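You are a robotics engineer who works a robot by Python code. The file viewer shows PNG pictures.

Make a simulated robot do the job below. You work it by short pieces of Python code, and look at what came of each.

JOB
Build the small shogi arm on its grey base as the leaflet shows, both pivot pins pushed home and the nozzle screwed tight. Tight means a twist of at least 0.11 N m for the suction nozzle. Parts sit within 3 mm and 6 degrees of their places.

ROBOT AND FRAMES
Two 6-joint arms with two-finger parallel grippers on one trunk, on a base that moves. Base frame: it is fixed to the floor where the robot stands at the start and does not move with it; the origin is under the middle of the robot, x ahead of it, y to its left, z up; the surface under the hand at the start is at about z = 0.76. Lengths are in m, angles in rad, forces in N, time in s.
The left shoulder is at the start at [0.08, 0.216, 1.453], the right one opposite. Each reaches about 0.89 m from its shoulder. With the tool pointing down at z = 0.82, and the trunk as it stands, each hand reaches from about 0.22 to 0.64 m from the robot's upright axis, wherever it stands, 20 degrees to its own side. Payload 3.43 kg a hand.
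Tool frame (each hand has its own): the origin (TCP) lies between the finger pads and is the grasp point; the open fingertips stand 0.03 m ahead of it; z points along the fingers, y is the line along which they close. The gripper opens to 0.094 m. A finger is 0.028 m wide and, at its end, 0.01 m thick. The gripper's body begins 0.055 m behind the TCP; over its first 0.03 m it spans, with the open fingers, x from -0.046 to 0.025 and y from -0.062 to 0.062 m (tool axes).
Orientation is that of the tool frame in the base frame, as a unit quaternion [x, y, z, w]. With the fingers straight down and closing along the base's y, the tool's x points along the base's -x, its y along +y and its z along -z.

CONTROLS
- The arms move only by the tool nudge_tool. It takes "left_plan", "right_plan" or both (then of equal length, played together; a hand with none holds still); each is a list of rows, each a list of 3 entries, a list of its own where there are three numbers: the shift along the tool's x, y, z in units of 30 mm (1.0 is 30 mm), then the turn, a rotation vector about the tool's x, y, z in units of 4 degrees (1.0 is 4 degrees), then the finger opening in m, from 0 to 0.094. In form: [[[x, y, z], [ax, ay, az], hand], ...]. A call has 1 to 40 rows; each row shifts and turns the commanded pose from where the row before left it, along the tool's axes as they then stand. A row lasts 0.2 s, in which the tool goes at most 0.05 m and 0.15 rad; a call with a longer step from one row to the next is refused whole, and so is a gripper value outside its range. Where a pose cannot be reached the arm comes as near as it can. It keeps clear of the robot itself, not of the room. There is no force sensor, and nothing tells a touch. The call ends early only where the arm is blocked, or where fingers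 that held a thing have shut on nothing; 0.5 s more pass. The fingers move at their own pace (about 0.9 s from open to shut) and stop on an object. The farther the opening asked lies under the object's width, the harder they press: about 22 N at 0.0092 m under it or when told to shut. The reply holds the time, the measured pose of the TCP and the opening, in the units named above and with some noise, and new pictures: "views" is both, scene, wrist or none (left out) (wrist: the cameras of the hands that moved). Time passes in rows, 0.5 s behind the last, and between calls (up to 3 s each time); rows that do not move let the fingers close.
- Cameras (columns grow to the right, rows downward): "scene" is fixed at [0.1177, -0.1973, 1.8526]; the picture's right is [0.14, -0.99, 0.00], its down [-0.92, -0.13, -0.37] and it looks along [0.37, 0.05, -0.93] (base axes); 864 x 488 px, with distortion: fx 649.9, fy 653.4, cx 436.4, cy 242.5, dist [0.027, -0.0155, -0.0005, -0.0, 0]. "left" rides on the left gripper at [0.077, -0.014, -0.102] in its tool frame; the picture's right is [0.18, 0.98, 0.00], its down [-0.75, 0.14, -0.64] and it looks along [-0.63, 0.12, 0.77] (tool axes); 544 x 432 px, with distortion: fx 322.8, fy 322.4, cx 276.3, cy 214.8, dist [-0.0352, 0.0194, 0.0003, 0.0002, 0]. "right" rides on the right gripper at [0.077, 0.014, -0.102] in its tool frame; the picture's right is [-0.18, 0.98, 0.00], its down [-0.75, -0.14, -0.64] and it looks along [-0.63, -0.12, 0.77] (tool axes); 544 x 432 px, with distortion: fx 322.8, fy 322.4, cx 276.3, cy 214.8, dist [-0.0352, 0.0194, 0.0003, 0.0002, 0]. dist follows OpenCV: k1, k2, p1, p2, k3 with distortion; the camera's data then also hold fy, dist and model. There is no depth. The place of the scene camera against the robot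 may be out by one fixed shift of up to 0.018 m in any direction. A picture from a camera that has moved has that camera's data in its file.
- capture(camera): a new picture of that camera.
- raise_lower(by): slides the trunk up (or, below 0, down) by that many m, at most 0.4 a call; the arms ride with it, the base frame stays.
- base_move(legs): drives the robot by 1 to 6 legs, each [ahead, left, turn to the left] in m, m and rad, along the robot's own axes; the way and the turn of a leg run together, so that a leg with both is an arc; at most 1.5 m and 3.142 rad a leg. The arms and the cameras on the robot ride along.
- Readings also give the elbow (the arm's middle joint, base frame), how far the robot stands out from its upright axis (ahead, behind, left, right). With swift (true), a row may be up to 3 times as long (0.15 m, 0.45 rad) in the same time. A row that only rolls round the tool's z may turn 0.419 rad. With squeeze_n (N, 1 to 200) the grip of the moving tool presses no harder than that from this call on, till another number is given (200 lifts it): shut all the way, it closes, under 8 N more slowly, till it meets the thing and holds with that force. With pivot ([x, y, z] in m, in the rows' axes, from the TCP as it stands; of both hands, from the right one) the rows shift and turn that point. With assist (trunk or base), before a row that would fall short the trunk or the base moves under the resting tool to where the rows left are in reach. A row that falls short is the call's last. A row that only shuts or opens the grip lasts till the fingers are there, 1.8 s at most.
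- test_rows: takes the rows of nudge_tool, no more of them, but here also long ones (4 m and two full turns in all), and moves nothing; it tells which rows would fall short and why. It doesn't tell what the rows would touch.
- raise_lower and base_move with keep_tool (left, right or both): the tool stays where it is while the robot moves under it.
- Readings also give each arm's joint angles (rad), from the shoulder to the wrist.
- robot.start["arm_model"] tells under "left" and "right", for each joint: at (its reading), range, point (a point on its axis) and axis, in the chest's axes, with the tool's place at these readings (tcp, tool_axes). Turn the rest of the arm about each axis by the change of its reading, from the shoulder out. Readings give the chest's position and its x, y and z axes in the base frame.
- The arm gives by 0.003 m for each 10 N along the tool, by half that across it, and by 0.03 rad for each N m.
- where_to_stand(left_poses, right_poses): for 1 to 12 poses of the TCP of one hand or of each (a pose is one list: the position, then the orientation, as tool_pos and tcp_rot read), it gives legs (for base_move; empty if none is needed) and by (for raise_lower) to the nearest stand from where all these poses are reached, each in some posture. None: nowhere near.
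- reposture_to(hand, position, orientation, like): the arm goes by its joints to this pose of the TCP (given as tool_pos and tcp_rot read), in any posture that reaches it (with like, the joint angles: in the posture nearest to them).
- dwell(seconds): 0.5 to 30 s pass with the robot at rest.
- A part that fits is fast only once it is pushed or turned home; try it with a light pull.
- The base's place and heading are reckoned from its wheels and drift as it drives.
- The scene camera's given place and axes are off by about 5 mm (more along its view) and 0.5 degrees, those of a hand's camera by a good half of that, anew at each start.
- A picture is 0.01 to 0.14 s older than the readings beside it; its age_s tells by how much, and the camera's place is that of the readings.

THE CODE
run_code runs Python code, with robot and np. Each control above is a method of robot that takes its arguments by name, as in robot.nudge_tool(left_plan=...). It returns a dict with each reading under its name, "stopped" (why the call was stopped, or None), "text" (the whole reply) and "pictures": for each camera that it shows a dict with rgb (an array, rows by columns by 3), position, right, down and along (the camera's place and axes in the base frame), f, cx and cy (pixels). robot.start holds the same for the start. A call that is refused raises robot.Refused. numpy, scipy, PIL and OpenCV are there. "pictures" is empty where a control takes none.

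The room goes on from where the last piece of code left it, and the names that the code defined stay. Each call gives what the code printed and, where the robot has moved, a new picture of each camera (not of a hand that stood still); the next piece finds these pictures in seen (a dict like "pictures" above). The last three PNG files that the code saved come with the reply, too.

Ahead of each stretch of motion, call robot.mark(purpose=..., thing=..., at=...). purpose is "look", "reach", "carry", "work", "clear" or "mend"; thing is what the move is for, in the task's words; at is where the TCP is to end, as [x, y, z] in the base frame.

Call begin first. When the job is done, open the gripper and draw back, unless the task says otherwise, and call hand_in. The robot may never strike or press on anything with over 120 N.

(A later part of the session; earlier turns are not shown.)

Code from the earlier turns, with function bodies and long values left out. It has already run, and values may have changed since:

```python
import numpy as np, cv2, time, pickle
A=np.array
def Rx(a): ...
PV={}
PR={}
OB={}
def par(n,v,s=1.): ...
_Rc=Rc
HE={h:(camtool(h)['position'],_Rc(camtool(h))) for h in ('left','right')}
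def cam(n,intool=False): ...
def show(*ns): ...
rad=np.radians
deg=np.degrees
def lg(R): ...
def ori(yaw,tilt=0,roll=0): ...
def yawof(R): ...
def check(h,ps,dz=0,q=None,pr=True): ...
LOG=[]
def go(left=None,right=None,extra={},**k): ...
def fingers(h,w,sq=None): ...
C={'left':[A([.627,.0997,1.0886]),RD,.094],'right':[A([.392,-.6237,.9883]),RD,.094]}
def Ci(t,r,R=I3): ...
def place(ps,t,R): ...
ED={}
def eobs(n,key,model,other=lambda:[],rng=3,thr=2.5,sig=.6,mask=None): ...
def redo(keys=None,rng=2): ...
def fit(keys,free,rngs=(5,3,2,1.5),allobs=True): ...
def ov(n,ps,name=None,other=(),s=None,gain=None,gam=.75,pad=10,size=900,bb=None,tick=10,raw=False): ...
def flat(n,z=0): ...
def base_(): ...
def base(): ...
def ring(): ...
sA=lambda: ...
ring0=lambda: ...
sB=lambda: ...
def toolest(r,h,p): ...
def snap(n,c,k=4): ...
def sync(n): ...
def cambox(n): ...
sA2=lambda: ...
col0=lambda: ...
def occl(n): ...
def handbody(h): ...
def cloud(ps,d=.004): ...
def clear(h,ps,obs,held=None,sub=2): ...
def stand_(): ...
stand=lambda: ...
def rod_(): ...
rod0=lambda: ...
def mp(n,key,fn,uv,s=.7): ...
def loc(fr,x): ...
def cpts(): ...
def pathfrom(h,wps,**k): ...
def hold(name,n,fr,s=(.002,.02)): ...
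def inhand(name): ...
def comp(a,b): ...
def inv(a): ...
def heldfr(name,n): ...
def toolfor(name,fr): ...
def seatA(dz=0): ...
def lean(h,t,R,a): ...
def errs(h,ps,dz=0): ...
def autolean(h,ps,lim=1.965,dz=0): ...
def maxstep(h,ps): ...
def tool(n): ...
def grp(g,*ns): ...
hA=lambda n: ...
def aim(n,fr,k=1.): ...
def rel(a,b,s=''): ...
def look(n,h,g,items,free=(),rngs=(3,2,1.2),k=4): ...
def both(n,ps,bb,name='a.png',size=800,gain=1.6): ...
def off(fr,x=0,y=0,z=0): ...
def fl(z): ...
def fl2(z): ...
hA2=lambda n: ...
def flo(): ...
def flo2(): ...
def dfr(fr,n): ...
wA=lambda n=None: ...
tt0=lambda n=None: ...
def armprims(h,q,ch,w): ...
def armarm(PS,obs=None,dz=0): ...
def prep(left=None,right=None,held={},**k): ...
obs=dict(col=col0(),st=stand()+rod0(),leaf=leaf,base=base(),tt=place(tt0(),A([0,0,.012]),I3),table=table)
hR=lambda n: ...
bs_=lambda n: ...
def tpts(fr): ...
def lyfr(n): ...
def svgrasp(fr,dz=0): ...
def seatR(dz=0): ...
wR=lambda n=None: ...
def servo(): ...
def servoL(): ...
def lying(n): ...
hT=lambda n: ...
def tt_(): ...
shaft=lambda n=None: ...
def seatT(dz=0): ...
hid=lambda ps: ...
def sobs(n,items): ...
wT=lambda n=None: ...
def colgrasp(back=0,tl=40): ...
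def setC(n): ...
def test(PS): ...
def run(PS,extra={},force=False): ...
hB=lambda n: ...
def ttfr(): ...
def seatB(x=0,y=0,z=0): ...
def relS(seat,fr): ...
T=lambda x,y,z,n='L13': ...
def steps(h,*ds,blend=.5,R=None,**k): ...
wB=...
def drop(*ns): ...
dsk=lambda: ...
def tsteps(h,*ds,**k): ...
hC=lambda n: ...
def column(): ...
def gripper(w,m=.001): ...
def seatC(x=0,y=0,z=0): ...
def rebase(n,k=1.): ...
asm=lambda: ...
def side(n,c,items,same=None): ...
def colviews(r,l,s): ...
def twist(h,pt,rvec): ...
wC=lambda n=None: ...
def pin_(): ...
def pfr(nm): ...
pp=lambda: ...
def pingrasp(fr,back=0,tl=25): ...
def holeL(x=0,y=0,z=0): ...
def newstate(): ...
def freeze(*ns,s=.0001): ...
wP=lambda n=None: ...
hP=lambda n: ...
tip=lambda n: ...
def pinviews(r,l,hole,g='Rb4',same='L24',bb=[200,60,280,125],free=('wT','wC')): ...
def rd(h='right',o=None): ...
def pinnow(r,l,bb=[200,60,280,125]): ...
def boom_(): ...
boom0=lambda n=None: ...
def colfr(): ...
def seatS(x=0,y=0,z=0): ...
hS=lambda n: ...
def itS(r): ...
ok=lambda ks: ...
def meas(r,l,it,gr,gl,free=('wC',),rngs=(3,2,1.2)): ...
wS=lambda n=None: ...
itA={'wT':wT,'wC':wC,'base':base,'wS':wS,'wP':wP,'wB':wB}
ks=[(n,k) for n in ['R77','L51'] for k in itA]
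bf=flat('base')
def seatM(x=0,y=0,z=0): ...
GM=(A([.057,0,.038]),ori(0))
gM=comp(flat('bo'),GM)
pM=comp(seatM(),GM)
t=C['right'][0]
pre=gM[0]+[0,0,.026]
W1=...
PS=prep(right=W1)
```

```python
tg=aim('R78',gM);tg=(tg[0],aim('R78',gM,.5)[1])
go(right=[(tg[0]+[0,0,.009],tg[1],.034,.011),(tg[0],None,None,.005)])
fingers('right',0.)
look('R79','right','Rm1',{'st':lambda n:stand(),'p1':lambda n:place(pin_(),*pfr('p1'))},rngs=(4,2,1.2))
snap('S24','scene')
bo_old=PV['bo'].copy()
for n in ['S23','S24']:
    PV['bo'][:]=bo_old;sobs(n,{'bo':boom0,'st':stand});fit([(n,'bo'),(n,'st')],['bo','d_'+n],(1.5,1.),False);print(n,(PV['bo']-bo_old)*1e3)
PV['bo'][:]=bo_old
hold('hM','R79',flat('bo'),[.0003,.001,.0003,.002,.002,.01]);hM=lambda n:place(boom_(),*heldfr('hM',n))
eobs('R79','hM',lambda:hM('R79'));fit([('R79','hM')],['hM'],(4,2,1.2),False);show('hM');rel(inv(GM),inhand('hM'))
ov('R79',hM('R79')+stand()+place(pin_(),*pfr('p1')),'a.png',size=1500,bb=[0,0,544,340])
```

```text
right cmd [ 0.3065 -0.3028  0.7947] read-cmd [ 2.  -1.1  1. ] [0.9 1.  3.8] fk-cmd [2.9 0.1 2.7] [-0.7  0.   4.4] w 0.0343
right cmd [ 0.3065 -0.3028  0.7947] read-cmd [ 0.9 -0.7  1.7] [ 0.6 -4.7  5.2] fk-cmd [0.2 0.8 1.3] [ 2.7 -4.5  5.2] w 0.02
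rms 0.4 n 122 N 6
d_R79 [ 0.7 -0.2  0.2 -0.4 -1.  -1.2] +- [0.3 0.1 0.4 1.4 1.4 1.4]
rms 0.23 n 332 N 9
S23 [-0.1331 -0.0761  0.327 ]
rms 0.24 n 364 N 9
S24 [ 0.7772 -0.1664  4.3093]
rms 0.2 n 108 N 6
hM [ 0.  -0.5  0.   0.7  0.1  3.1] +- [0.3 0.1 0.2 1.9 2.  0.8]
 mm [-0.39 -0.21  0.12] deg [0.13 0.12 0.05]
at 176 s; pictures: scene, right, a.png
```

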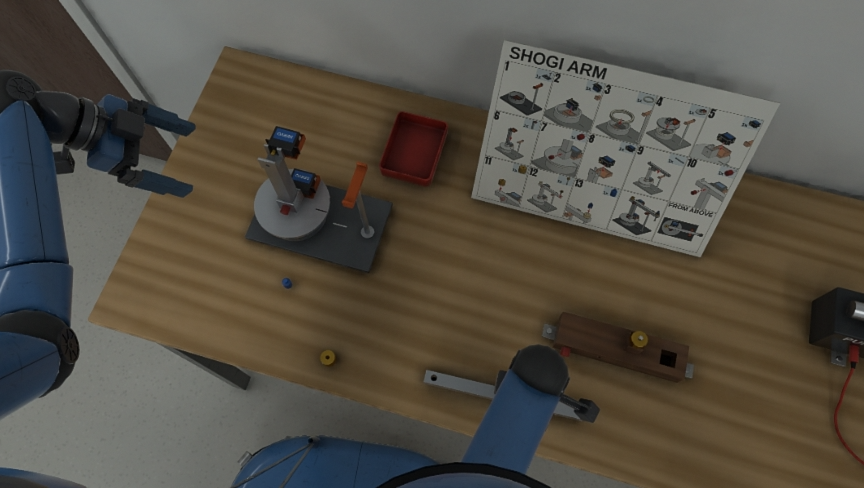

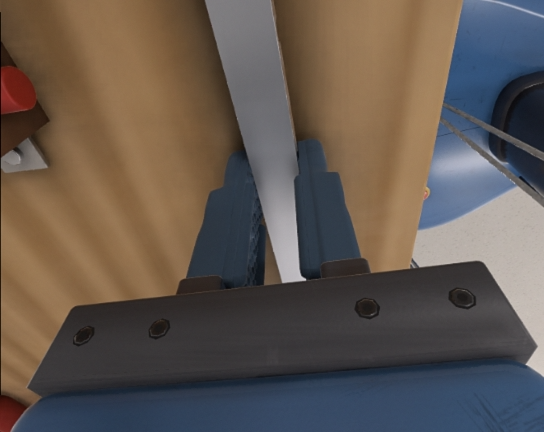

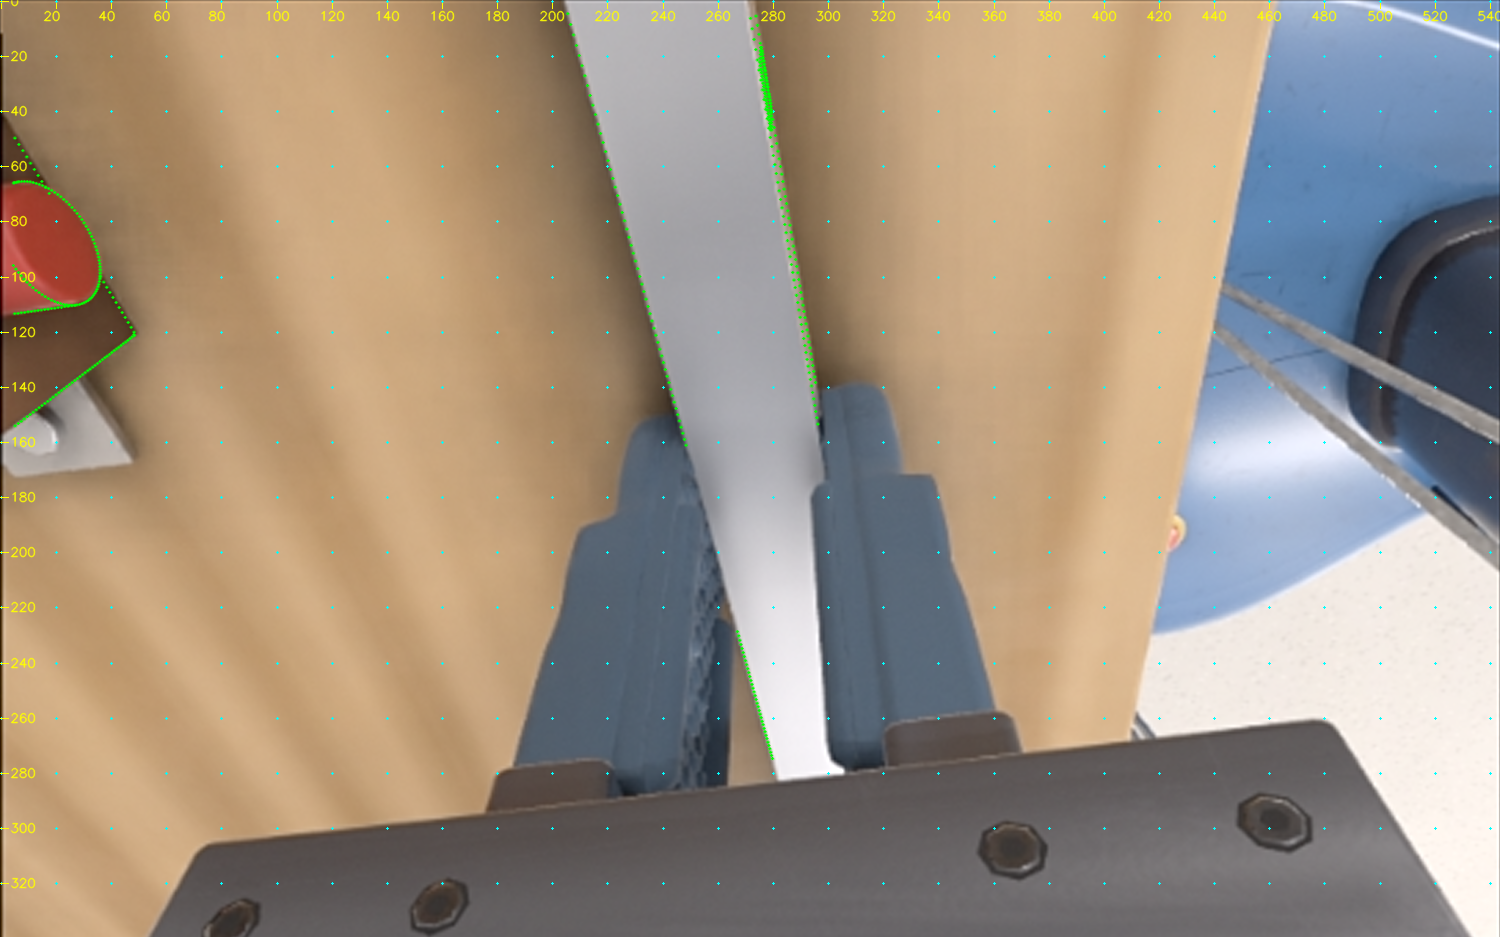

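```python
obs.pop('boom');drop('S23','S24')
heldM=place(boom_()[:2],*inhand('hM'))
pre=toolfor('hM',seatM(z=26))
t=C['right'][0]
W1=[(t+[.006,0,.03],None,None,.013),(A([.36,-.27,.89]),ori(55),None,.035),(A([.45,-.18,.99]),ori(-15),None,.04),(A([.515,-.05,1.04]),ori(-75),None,.04),(pre[0]+[-.008,-.01,.018],pre[1],None,.03),(pre[0],None,None,.008)]
PS=prep(right=W1,held={'right':heldM});print(test(PS))
print([round(yawof(p[1])) for p in PS['right']])
print(np.round([loc(comp(p[:2],inhand('hM')),[.215,0,0]) for p in PS['right']],3)[::2])
```

```text
lean [0, 0, 0, 0, 0, 0, 0, 0, 0, 0, 0, 0, 0, 0, 0, 0, 1, 1, 2, 2, 3, 3, 3, 3, 3, 2, 1, 0, 0, 0, 0, 0]
right 32 rows err 0.0000 margin [1.35 0.89 0.68 2.85 0.05 0.77] end [-0.52  0.68  1.06  0.01 -1.75  2.23] elbow [ 0.3  -0.09  1.21] minz 1.11 maxdq 0.18
  step 0.030 0.135
right clear {'fing-table': (7.2, 0), 'held-table': (-1.3, 0), 'held-base': (19.9, 31), 'held-col': (4.3, 31), 'fing-col': (14.5, 31)}
arm-arm 0.083 @31 links-obs 0.128 @0
every row is in reach
[85, 85, 84, 80, 72, 65, 57, 49, 42, 34, 26, 18, 11, 3, -5, -12, -20, -28, -35, -43, -51, -59, -66, -74, -80, -85, -91, -96, -98, -98, -98, -98]
[[ 0.321 -0.146  0.76 ]
 [ 0.33  -0.145  0.782]
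 [ 0.38  -0.139  0.814]
 [ 0.443 -0.14   0.847]
 [ 0.495 -0.148  0.871]
 [ 0.539 -0.164  0.893]
 [ 0.572 -0.184  0.915]
 [ 0.594 -0.206  0.937]
 [ 0.604 -0.223  0.957]
 [ 0.602 -0.227  0.972]
 [ 0.59  -0.224  0.984]
 [ 0.571 -0.213  0.995]
 [ 0.555 -0.181  1.   ]
 [ 0.548 -0.13   1.002]
 [ 0.547 -0.094  0.998]
 [ 0.552 -0.087  0.987]]
at 176 s; pictures: scene
```

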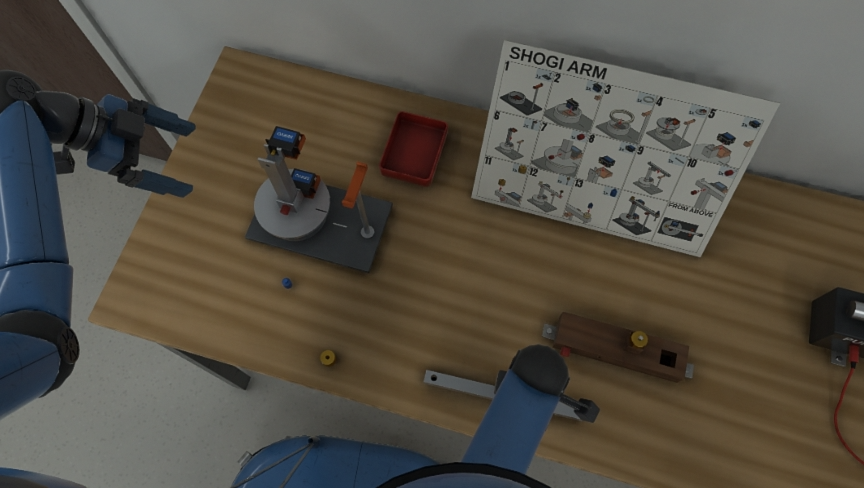

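```python
robot.mark(purpose='carry',thing='boom',at=list(toolfor('hM',seatM())[0]))
P=PS['right'];run({'right':P[:3]})
snap('R80','right');grp('Rm1','R80');h0=PV['hM'].copy();OB.pop(('R79','hM'));ED.pop(('R79','hM'))
PR['hM']=(h0.copy(),A([.0001,.0005,.01,.002,.2,.01]))
eobs('R80','hM',lambda:hM('R80'));fit([('R80','hM')],['hM'],(6,4,2,1.2),False);show('hM')
dro=PV['hM'][4]-h0[4];print('droop',deg(dro))
ov('R80',hM('R80'),'a.png',size=1000,bb=[100,0,444,300])
if abs(dro)<.03:
    run({'right':P[3:]})
    drop('R80')
    snap('R81','right');grp('Rm2','R81');snap('L52','left');grp('Lw4','L52');snap('S25','scene')
    al=hM('R81')+wC()+wS()+wT()+base()
    ov('R81',al,'a.png',size=1400,bb=[50,0,500,300]);ov('L52',al,'b.png',size=1200,bb=[150,120,400,280]);ov('S25',al,'c.png',size=1400,bb=[210,90,440,260])
```

```text
right cmd [ 0.3128 -0.3017  0.8205] read-cmd [1.  0.6 2.6] [-3.3  2.5  2.5] fk-cmd [0.5 0.7 2.5] [-1.5  3.5  2.8] w 0.02
rms 0.23 n 114 N 6
hM [-0.  -0.5  0.1  1.1 12.7  0.8] +- [ 0.1  0.1  0.4  1.9 14.9  3. ]
droop 0.7176243783732656
right cmd [0.5751 0.0702 1.0234] read-cmd [ 0.5 -1.2  3.3] [ 1.  -3.5  2. ] fk-cmd [-0.2  0.1  3.8] [ 0.9 -3.3  2.9] w 0.02
at 183 s; pictures: scene, right, a.png, b.png, c.png
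```

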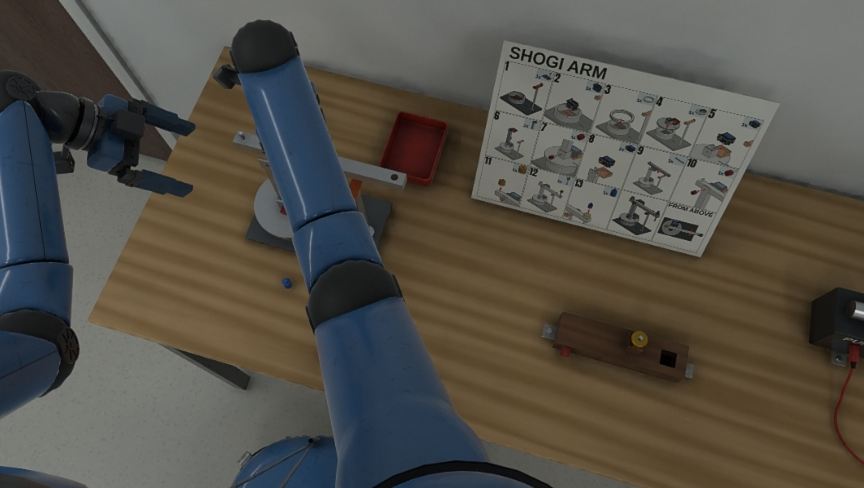

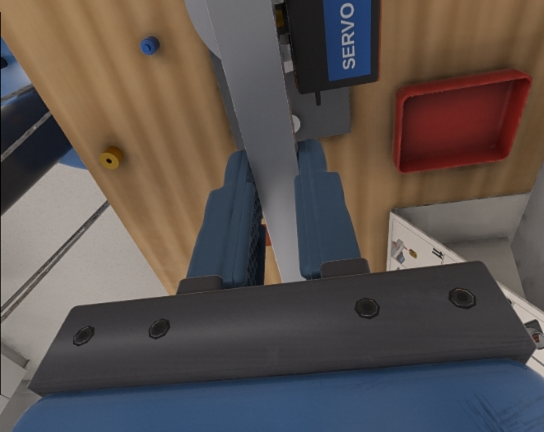

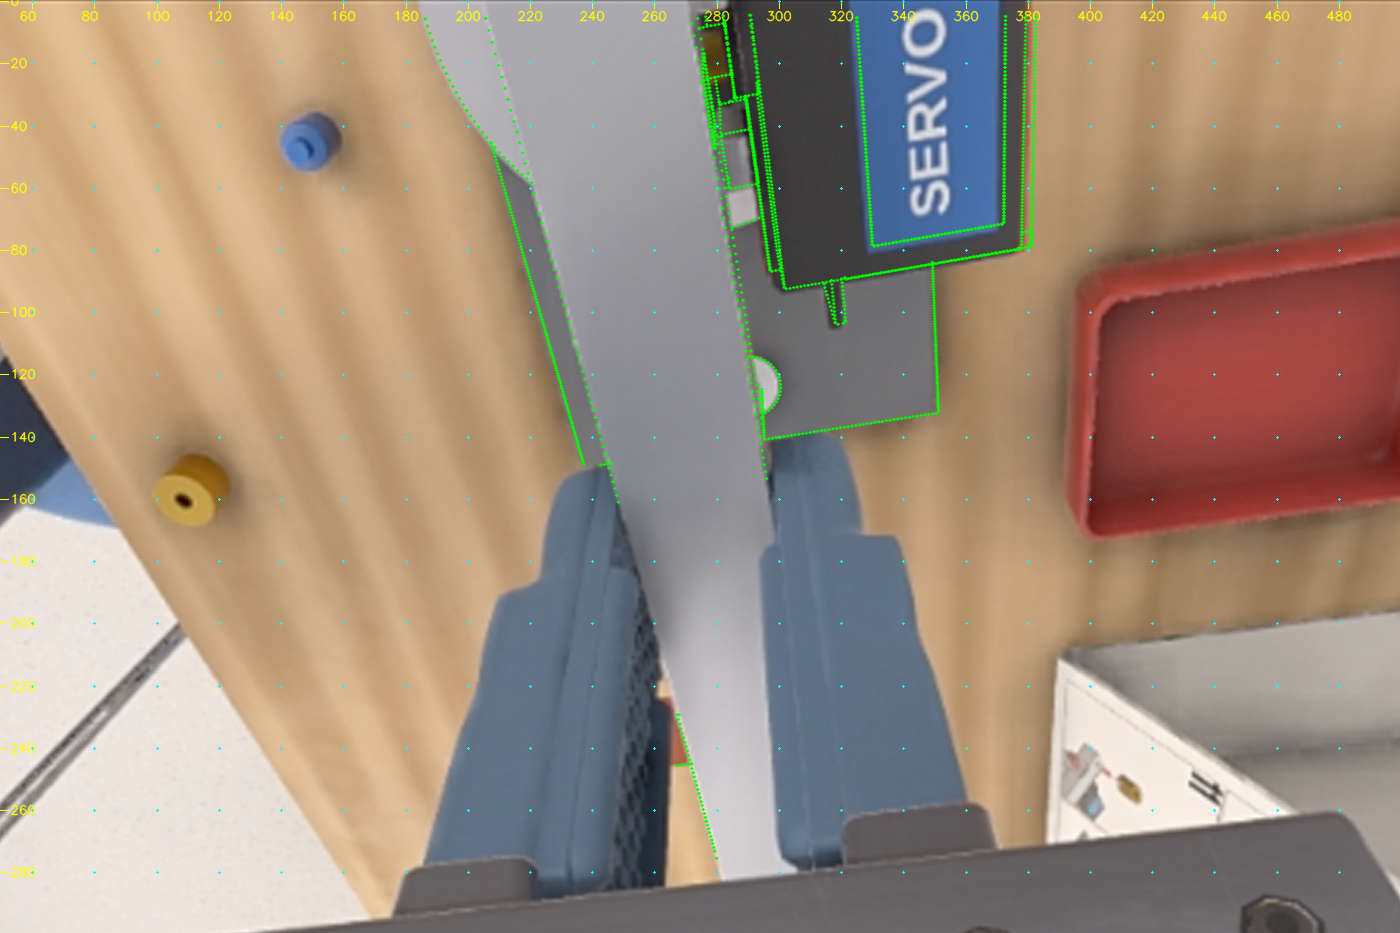

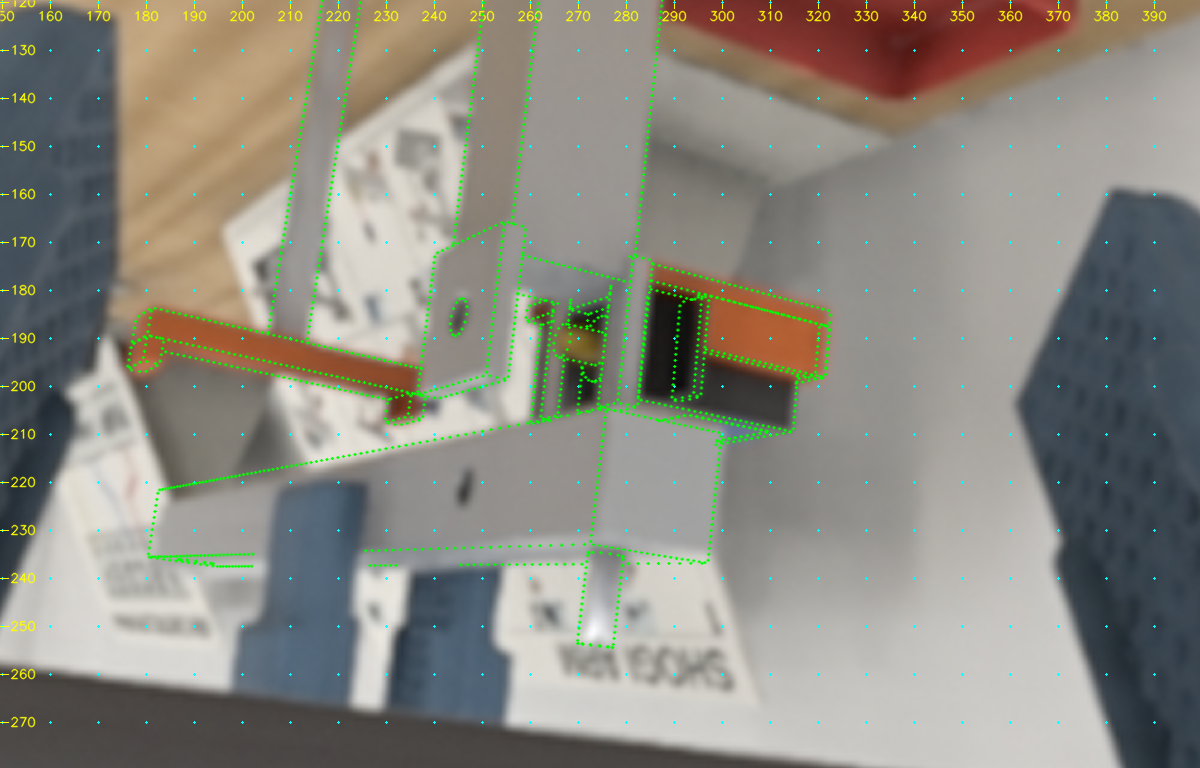

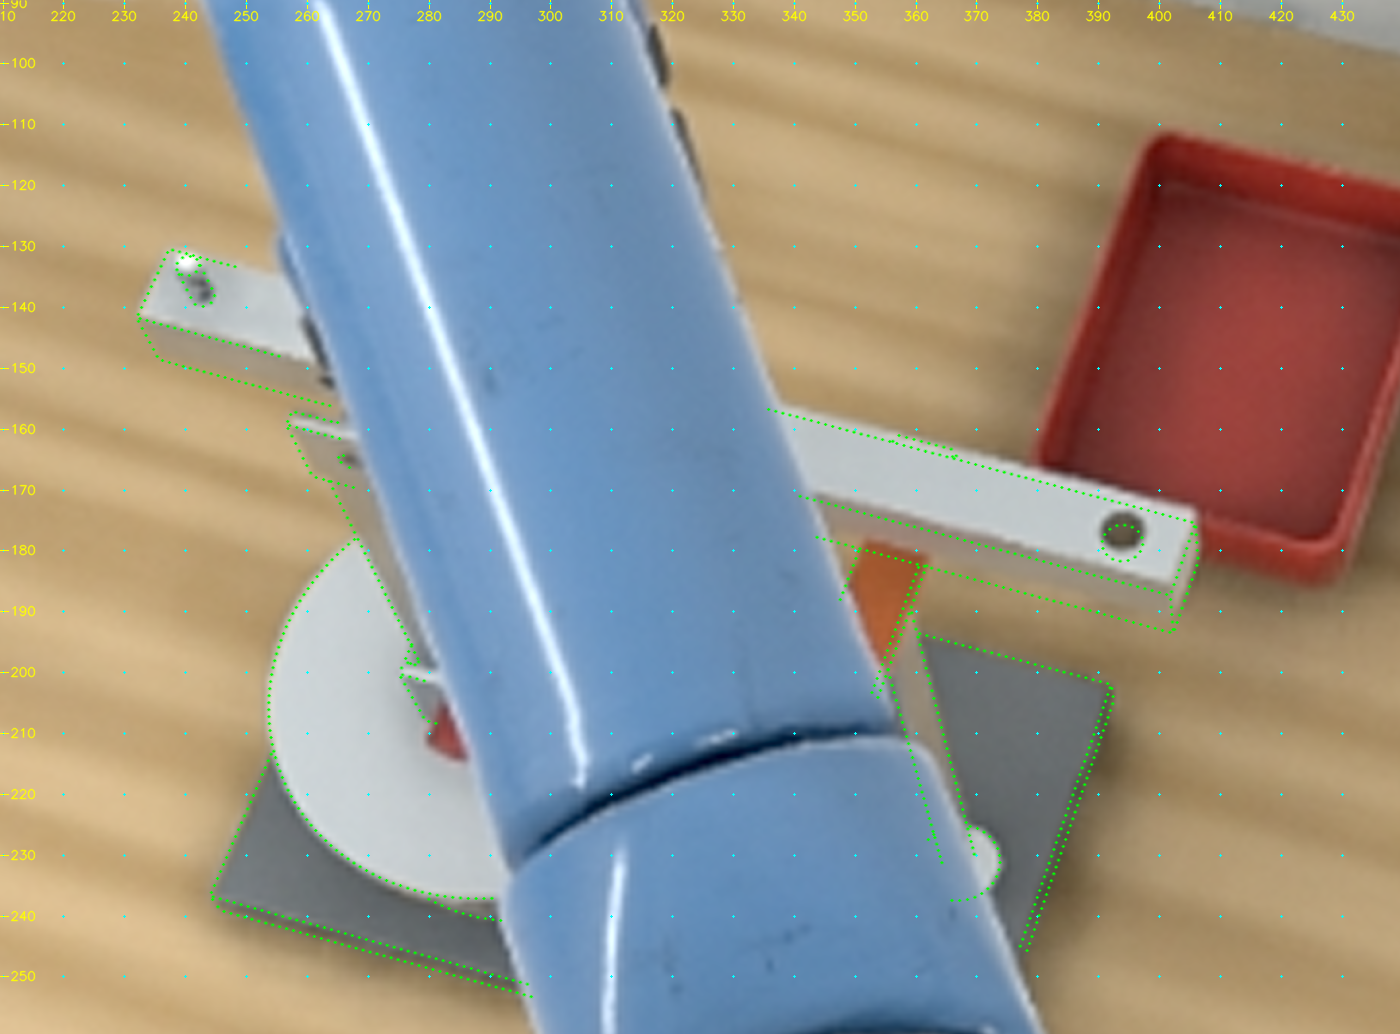

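```python
par('bh',[.010,.003],.0005)
_boom=boom_
def boom_(): return _boom()+[Ci([0,-PV['bm'][2]/2,PV['bh'][0]],PV['bh'][1],Rx(np.pi/2))]
PV['hM'][:]=h0;PR['hM']=(h0.copy(),A([.0004,.0005,.002,.003,.03,.01]))
def itM(r): return dict(itA,hM=lambda:hM(r))
newstate()
for k in [k for k in OB if isinstance(k,tuple) and k[1] in('wP','hM')]: OB.pop(k);ED.pop(k,None)
it=itM('R81')
for n in ['R81','L52','S25']: sobs(n,it)
sobs('S24',itA)
ks=[(n,k) for n in ['R81','L52','S25'] for k in it]+[('S24',k) for k in itA]
fit(ks,['d_R81','d_L52','g_Rm2','hM'],(3,2),False)
fit(ks,['d_R81','d_L52','g_Rm2','hM','d_S25','d_S24','wC','bh'],(2,1.2),False);show('d_R81','d_L52','g_Rm2','hM','d_S25','wC','bh')
rel(seatM(),heldfr('hM','R81'),'boom');rel(bf,heldfr('hM','R81'),'boom in base')
al=hM('R81')+wC()+wS()+wT()+base()
both('R81',al,[190,0,390,130],size=900);both('L52',al,[170,160,330,260],name='b.png',size=950);ov('S25',al,'c.png',size=1600,bb=[220,120,420,210])
```

```text
rms 0.39 n 2541 N 24
rms 0.34 n 3092 N 44
d_R81 [0.2 0.  0.1 0.1 0.2 0.2] +- [0.5 0.5 0.5 1.3 1.3 1.3]
d_L52 [ 0.1  0.1  0.6  0.8 -0.  -0.5] +- [0.2 0.2 0.2 0.6 0.6 0.6]
g_Rm2 [0.9 0.1 0.2 0.3 0.8 1. ] +- [0.5 0.5 0.5 1.5 1.4 1.5]
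hM [ 0.2 -0.5 -0.   2.5 -4.8  2.4] +- [0.2 0.1 0.1 2.5 1.1 0.6]
d_S25 [ 0.1  0.1 -0.   0.   0.  -0.1] +- [0.2 0.2 0.3 0.2 0.2 0.3]
wC [ -0.   -0.4   0.7 -23.6   9.7   5.7] +- [0.2 0.1 0.1 0.9 1.5 1.3]
bh [9.6 2.9] +- [0.3 0.2]
boom mm [-0.11  0.76 29.53] deg [ 0.35 -0.33  0.35]
boom in base mm [  0.07   4.2  229.85] deg [-0.82 -0.23  0.17]
at 183 s; pictures: a.png, b.png, c.png
```

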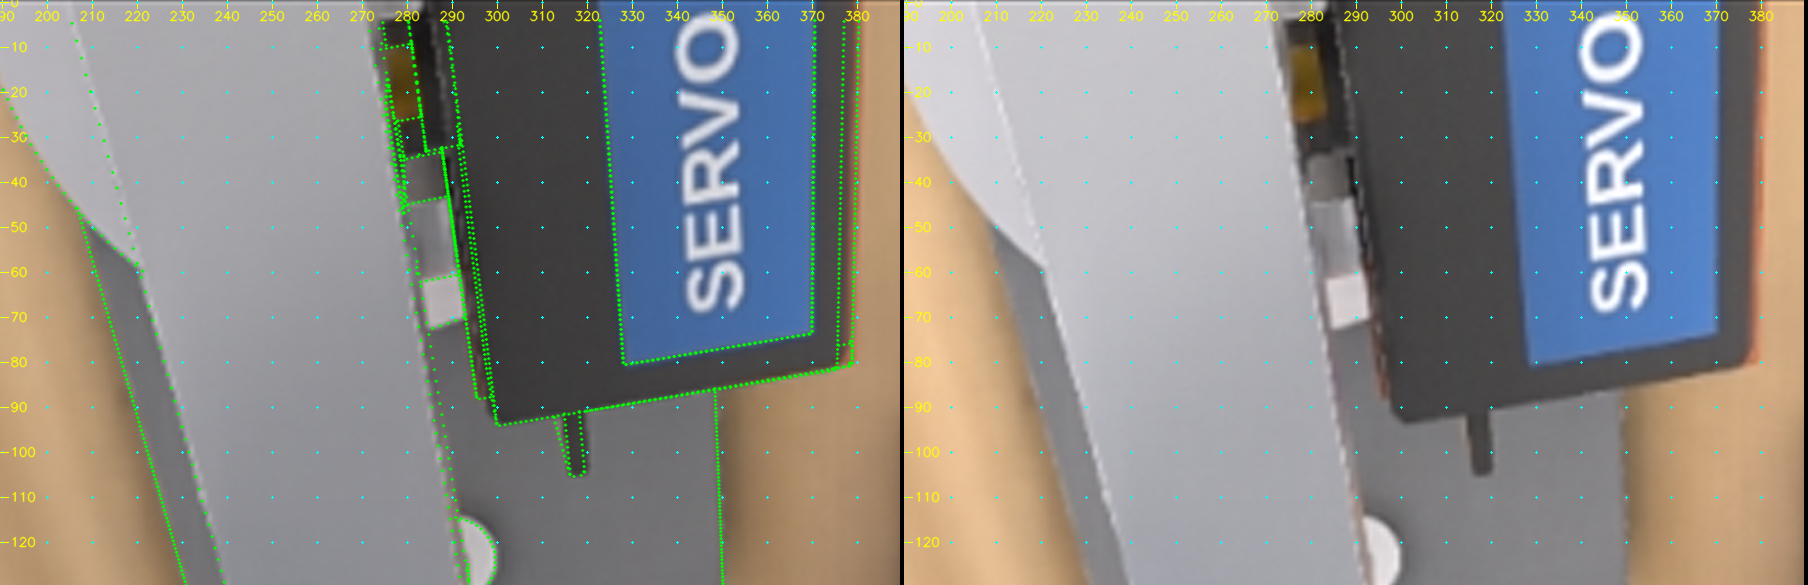

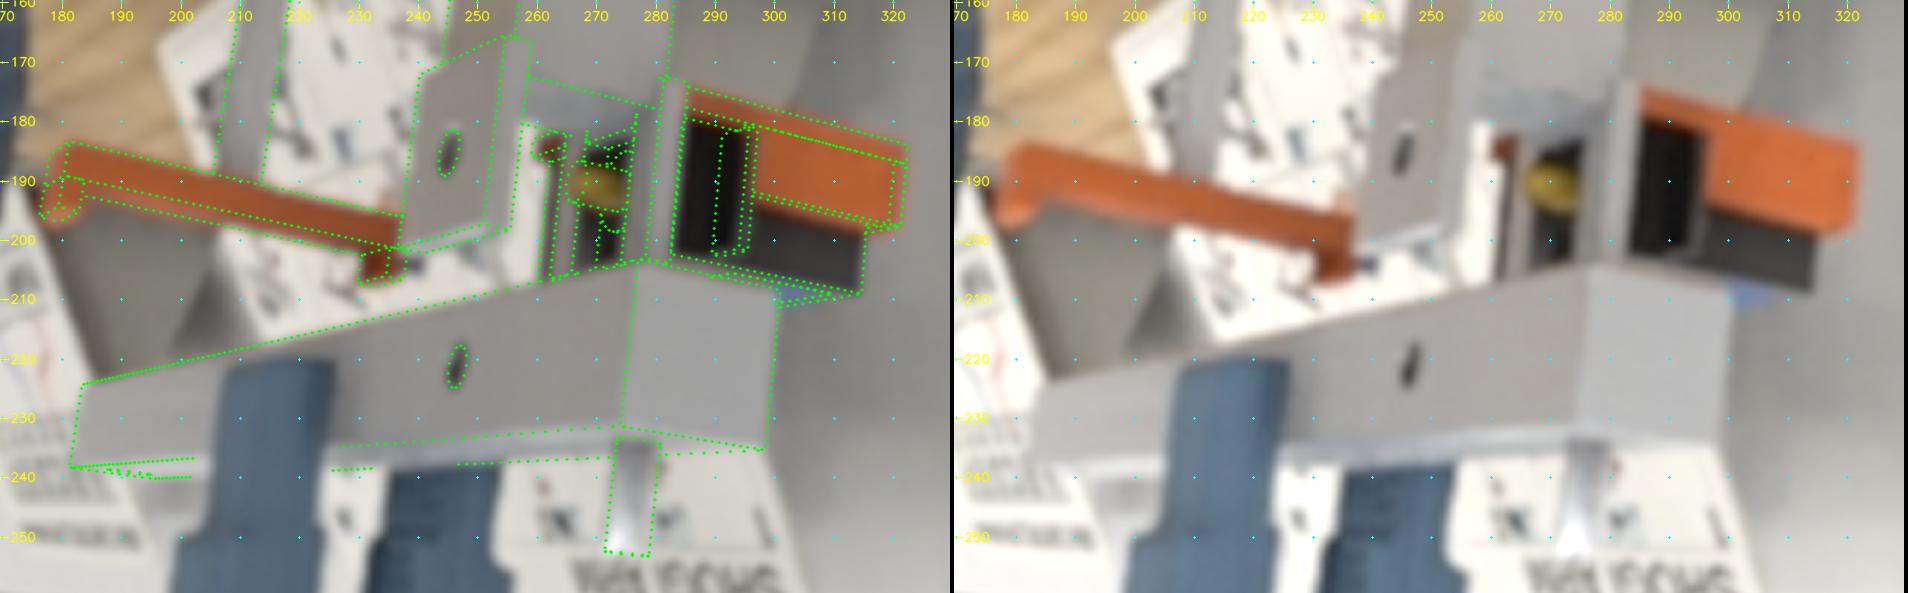

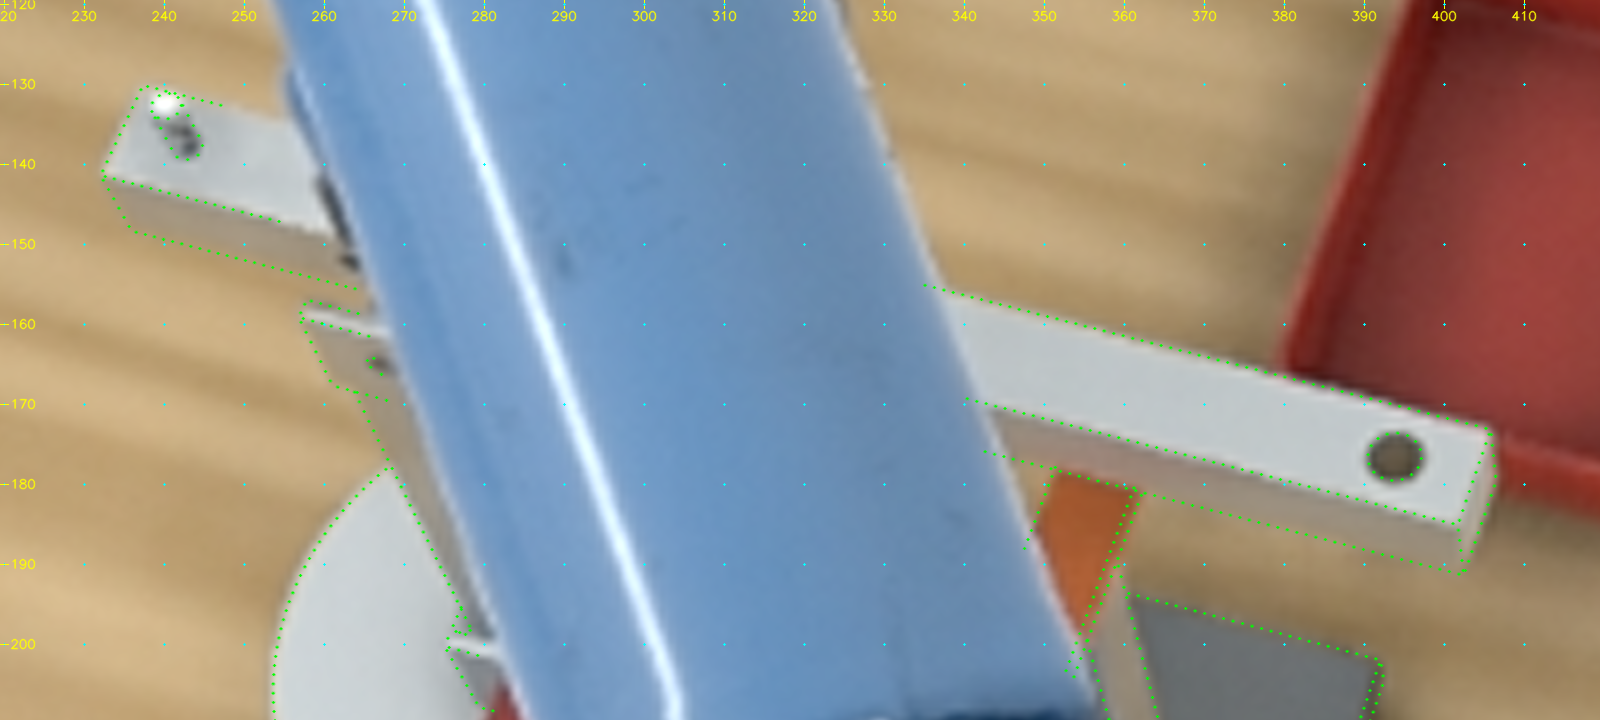

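```python
freeze('hM',s=.0001);drop('S24','S25')
Rc=colfr()[1]
t1,R1=twist('right',heldfr('hM','R81')[0],Rc@rad(A([-.25,.25,-.25])))
go(right=[(t1+Rc@A([0,-.76,-5.2])*1e-3,R1,None,.0027)])
def measM(r,l,free=('wC',)):
    meas(r,l,itM(r),'Rm2','Lw4',free=free)
    rel(seatM(),heldfr('hM',r),'boom');rel(bf,heldfr('hM',r),'boom in base')
    al=hM(r)+wC()+wS()+wT()+base()
    both(r,al,[190,0,390,130],size=900);both(l,al,[170,150,330,250],name='b.png',size=950);drop(r,l)
measM('R82','L53')
```

```text
right cmd [0.5741 0.0702 1.0179] read-cmd [ 0.6 -0.2  1.9] [-3.5 -1.5  3.6] fk-cmd [0.4 0.6 1.4] [-3.5  0.2  2.7] w 0.02
Traceback (most recent call last):
  File "code136", line 6, in measM
    meas(r,l,itM(r),'Rm2','Lw4',free=free)
    ~~~~^^^^^^^^^^^^^^^^^^^^^^^^^^^^^^^^^^
  File "code125", line 6, in meas
    newstate();snap(r,'right');grp(gr,r);snap(l,'left');grp(gl,l)
               ~~~~^^^^^^^^^^^
  File "code18", line 8, in snap
    else: addview(n,c,p,*toolest(last,c,p),s=(.0006,.0015))
                         ~~~~~~~^^^^^^^^^^
  File "code18", line 3, in toolest
    Rp=Rc(p)@HE[h][1].T;E=[fkr(r,h),TR(r,h),(A(p['position'])-Rp@HE[h][0],Rp)]
       ~~^^^
TypeError: 'numpy.ndarray' object is not callable
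at 184 s; pictures: scene, right
```

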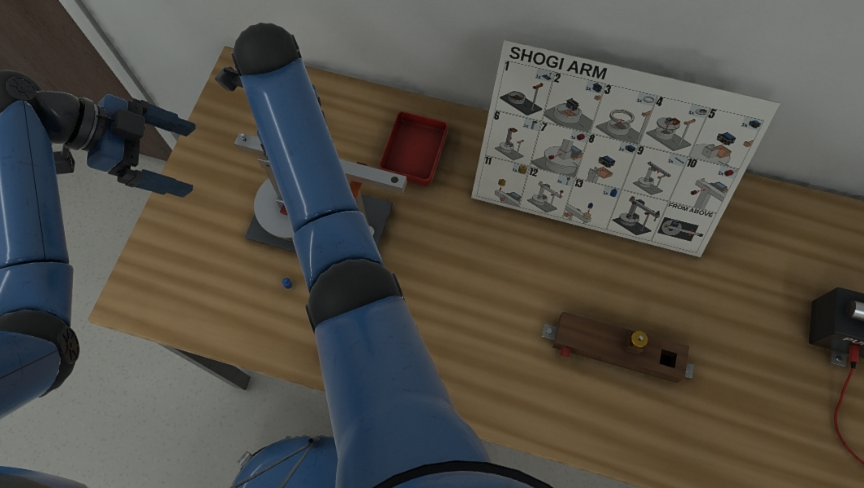

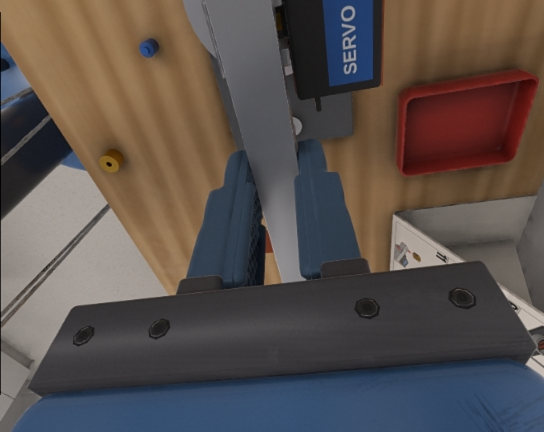

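```python
Rcol=Rc
def Rc(p):
    M=np.column_stack([p['right'],p['down'],p['along']]).astype(float);u_,_,v_=np.linalg.svd(M);return u_@v_
print(lg(Rc(seen['right'])@HE['right'][1].T@C['right'][1].T))
import types,dis
used=set()
def gl(co):
    for i in dis.get_instructions(co):
        if i.opname=='LOAD_GLOBAL': used.add(i.argval)
    for c in co.co_consts:
        if isinstance(c,types.CodeType): gl(c)
for k,f in list(globals().items()):
    if isinstance(f,types.FunctionType) and f.__globals__ is globals(): gl(f.__code__)
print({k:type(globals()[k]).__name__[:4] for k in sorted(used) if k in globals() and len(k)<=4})
measM('R82','L53')
```

```text
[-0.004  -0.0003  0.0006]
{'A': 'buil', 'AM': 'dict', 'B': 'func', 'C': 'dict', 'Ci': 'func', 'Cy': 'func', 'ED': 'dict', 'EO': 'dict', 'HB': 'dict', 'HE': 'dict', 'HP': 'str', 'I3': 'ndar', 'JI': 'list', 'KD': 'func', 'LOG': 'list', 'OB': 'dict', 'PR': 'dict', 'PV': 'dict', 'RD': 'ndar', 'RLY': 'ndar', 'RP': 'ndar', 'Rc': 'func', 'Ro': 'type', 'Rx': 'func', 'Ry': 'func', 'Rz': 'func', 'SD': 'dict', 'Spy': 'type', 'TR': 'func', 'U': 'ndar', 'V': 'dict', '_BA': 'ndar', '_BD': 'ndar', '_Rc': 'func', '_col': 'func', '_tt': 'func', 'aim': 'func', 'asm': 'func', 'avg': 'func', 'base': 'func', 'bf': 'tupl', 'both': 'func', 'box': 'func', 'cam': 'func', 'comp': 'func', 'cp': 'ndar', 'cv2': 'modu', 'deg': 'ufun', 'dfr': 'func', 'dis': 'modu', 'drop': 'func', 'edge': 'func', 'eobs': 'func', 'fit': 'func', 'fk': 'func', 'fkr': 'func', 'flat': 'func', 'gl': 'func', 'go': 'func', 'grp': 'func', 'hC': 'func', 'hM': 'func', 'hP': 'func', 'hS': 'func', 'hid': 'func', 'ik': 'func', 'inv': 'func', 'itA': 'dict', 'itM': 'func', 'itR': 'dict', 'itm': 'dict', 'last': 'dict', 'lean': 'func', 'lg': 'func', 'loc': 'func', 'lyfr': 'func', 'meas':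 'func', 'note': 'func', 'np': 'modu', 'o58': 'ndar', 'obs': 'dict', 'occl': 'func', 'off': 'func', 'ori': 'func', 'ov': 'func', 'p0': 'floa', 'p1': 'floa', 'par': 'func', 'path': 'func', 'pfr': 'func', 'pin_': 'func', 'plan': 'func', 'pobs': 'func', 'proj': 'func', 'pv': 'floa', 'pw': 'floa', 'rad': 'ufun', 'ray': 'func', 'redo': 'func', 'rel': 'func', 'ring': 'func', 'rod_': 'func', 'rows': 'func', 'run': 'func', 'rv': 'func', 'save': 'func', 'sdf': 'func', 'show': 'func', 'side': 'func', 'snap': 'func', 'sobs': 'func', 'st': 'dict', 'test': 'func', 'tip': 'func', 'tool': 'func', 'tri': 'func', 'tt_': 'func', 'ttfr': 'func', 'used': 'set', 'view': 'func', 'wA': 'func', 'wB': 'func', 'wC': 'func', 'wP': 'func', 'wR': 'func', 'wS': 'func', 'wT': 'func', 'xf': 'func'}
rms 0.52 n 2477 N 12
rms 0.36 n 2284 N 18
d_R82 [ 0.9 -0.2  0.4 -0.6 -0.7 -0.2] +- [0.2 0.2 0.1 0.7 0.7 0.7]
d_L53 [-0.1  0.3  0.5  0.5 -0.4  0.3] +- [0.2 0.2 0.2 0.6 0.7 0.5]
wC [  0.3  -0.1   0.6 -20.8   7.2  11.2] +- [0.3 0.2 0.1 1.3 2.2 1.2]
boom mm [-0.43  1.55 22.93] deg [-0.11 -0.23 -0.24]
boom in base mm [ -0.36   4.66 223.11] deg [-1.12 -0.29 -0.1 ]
at 184 s; pictures: a.png, b.png
```

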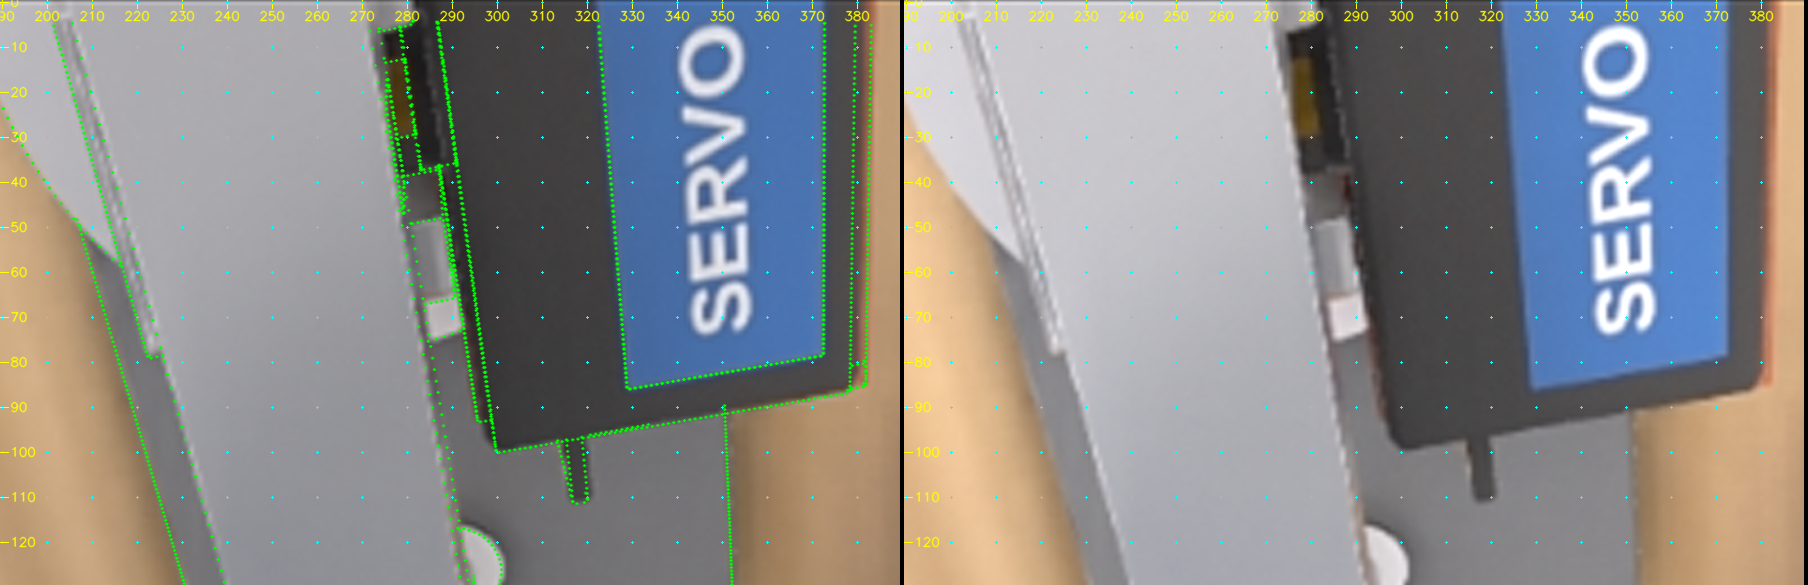

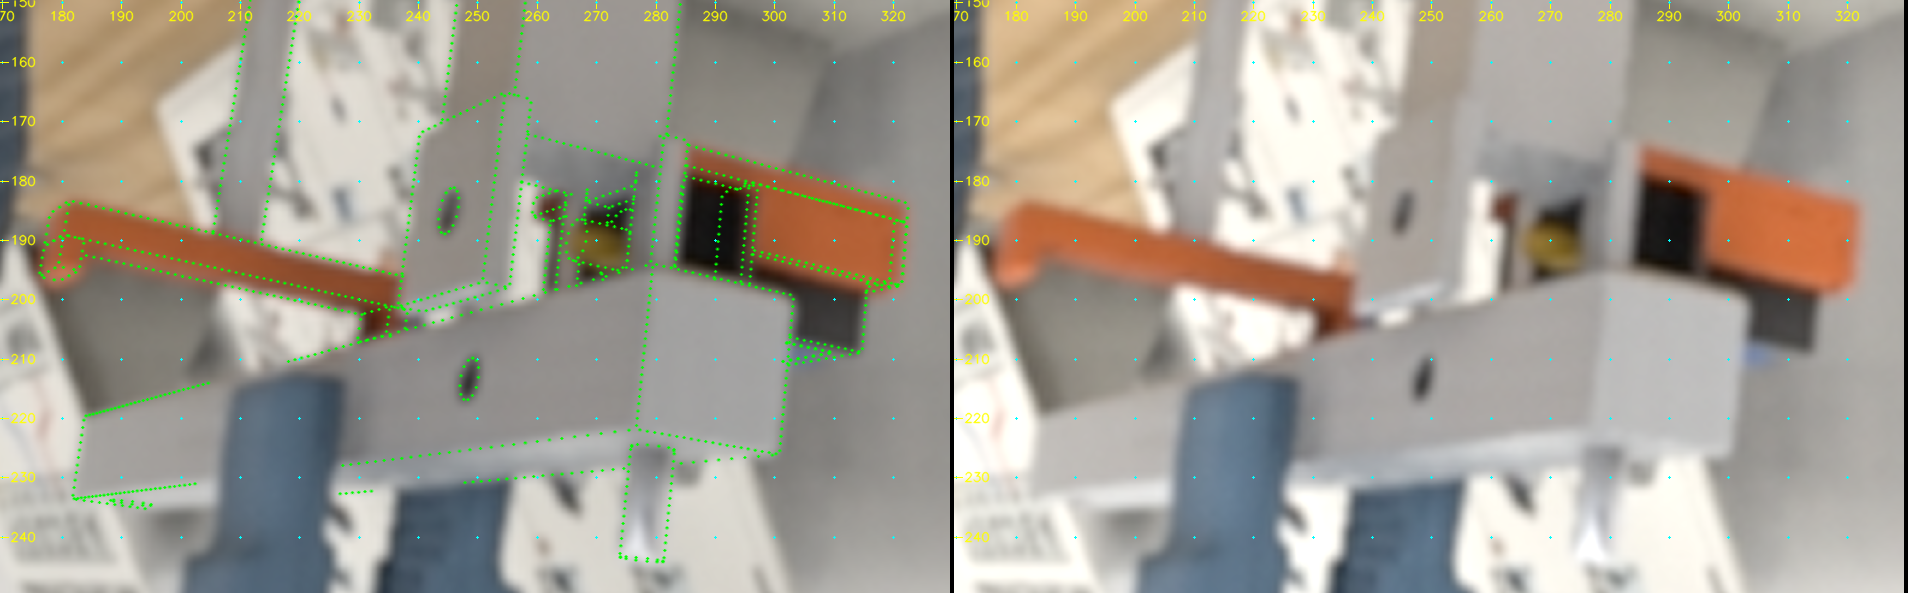

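```python
c_=cam('R82');print(c_.keys())
for k,v in c_.items():
    if isinstance(v,np.ndarray) and v.shape==(3,3): print(k,np.abs(v-Rc(c_)).max())
print(np.abs(_Rc(c_)-Rc(c_)).max(),np.abs(_Rc(seen['right'])-Rc(seen['right'])).max())
for n in ['R81']:
    rel(bf,heldfr('hM',n),n)
print(LOG[-2][0]['text'],LOG[-1][0]['text'])
```

```text
dict_keys(['position', 'right', 'down', 'along', 'f', 'cx', 'cy', 'fy', 'dist', 'model', 'age_s', 'rgb', 'f32', 'R'])
R 2.7755575615628914e-16
0.0 0.0
R81 mm [  0.07   4.2  229.85] deg [-0.82 -0.23  0.17]
t: 183.1
left_tool_pos: [0.5464, 0.2604, 1.0095]
left_tcp_rot: [0.576, 0.736, -0.219, 0.28]
left_width: 0.0927
left_joint angles: [0.387, 0.319, 0.0, 1.443, 0.744, -1.808, -1.55]
left_elbow: [0.2164, 0.2709, 1.1411]
right_tool_pos: [0.5756, 0.069, 1.0267]
right_tcp_rot: [0.754, 0.657, -0.006, -0.006]
right_width: 0.02
right_joint angles: [-0.518, 0.672, 0.0, 1.077, 0.01, -1.763, 2.227]
right_elbow: [0.3011, -0.0901, 1.2105]
right joints allow a turn about the tool's z of: [0.698, -5.236]
trunk travel left (down, up): [-0.804, 0.036]
robot x, y, heading: [-0.0045, -0.0025, -0.001]
stands out: [0.631, 0.332, 0.453, 0.311]
chest position: [0.0003, 0.0015, 1.4727]
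chest axes: [[1.0, 0.0, -0.0004], [0.0, 1.0, -0.0003], [0.0004, 0.0003, 1.0]] t: 184.5
left_tool_pos: [0.5464, 0.2602, 1.0096]
left_tcp_rot: [0.576, 0.736, -0.219, 0.28]
left_width: 0.0927
left_joint angles: [0.387, 0.319, 0.0, 1.443, 0.744, -1.808, -1.55]
left_elbow: [0.2164, 0.2709, 1.1411]
right_tool_pos: [0.5747, 0.07, 1.0198]
right_tcp_rot: [0.755, 0.656, -0.008, -0.008]
right_width: 0.02
right_joint angles: [-0.518, 0.675, 0.0, 1.047, 0.014, -1.742, 2.232]
right_elbow: [0.3031, -0.0876, 1.2137]
right joints allow a turn about the tool's z of: [0.698, -5.236]
trunk travel left (down, up): [-0.804, 0.036]
robot x, y, heading: [-0.0045, -0.0025, -0.001]
stands out: [0.633, 0.332, 0.453, 0.311]
chest position: [0.0004, 0.0013, 1.4727]
chest axes: [[1.0, 0.0, -0.0005], [0.0, 1.0, -0.0002], [0.0005, 0.0002, 1.0]]
at 184 s; pictures: none, as the robot has not moved
```

```python
Rc=lambda p:p['R'] if 'R' in p else _Rc(p)
steps('right',(.3,-1.4,0,1.5),R=Rcol)
measM('R83','L54')
```

```text
right cmd [0.5727 0.0701 1.018 ] read-cmd [ 0.6 -0.6  2. ] [-3.5 -1.5  3.6] fk-cmd [0.5 0.9 2.5] [-4.2 -2.8  0.5] w 0.02
rms 0.45 n 2453 N 12
rms 0.36 n 2190 N 18
d_R83 [ 0.5  0.2  0.1 -0.1  1.2 -0.4] +- [0.2 0.2 0.1 0.7 0.7 0.7]
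d_L54 [ 0.1  0.2  0.4  0.2 -0.1 -0.4] +- [0.2 0.2 0.2 0.6 0.7 0.5]
wC [ -0.   -0.3   0.5 -23.3  10.2   7.5] +- [0.3 0.2 0.1 1.3 2.2 1.2]
boom mm [-0.78 -0.7  23.31] deg [ 0.02 -0.38 -0.1 ]
boom in base mm [ -0.53   2.66 223.4 ] deg [-1.14 -0.26 -0.17]
at 185 s; pictures: scene, a.png, b.png
```

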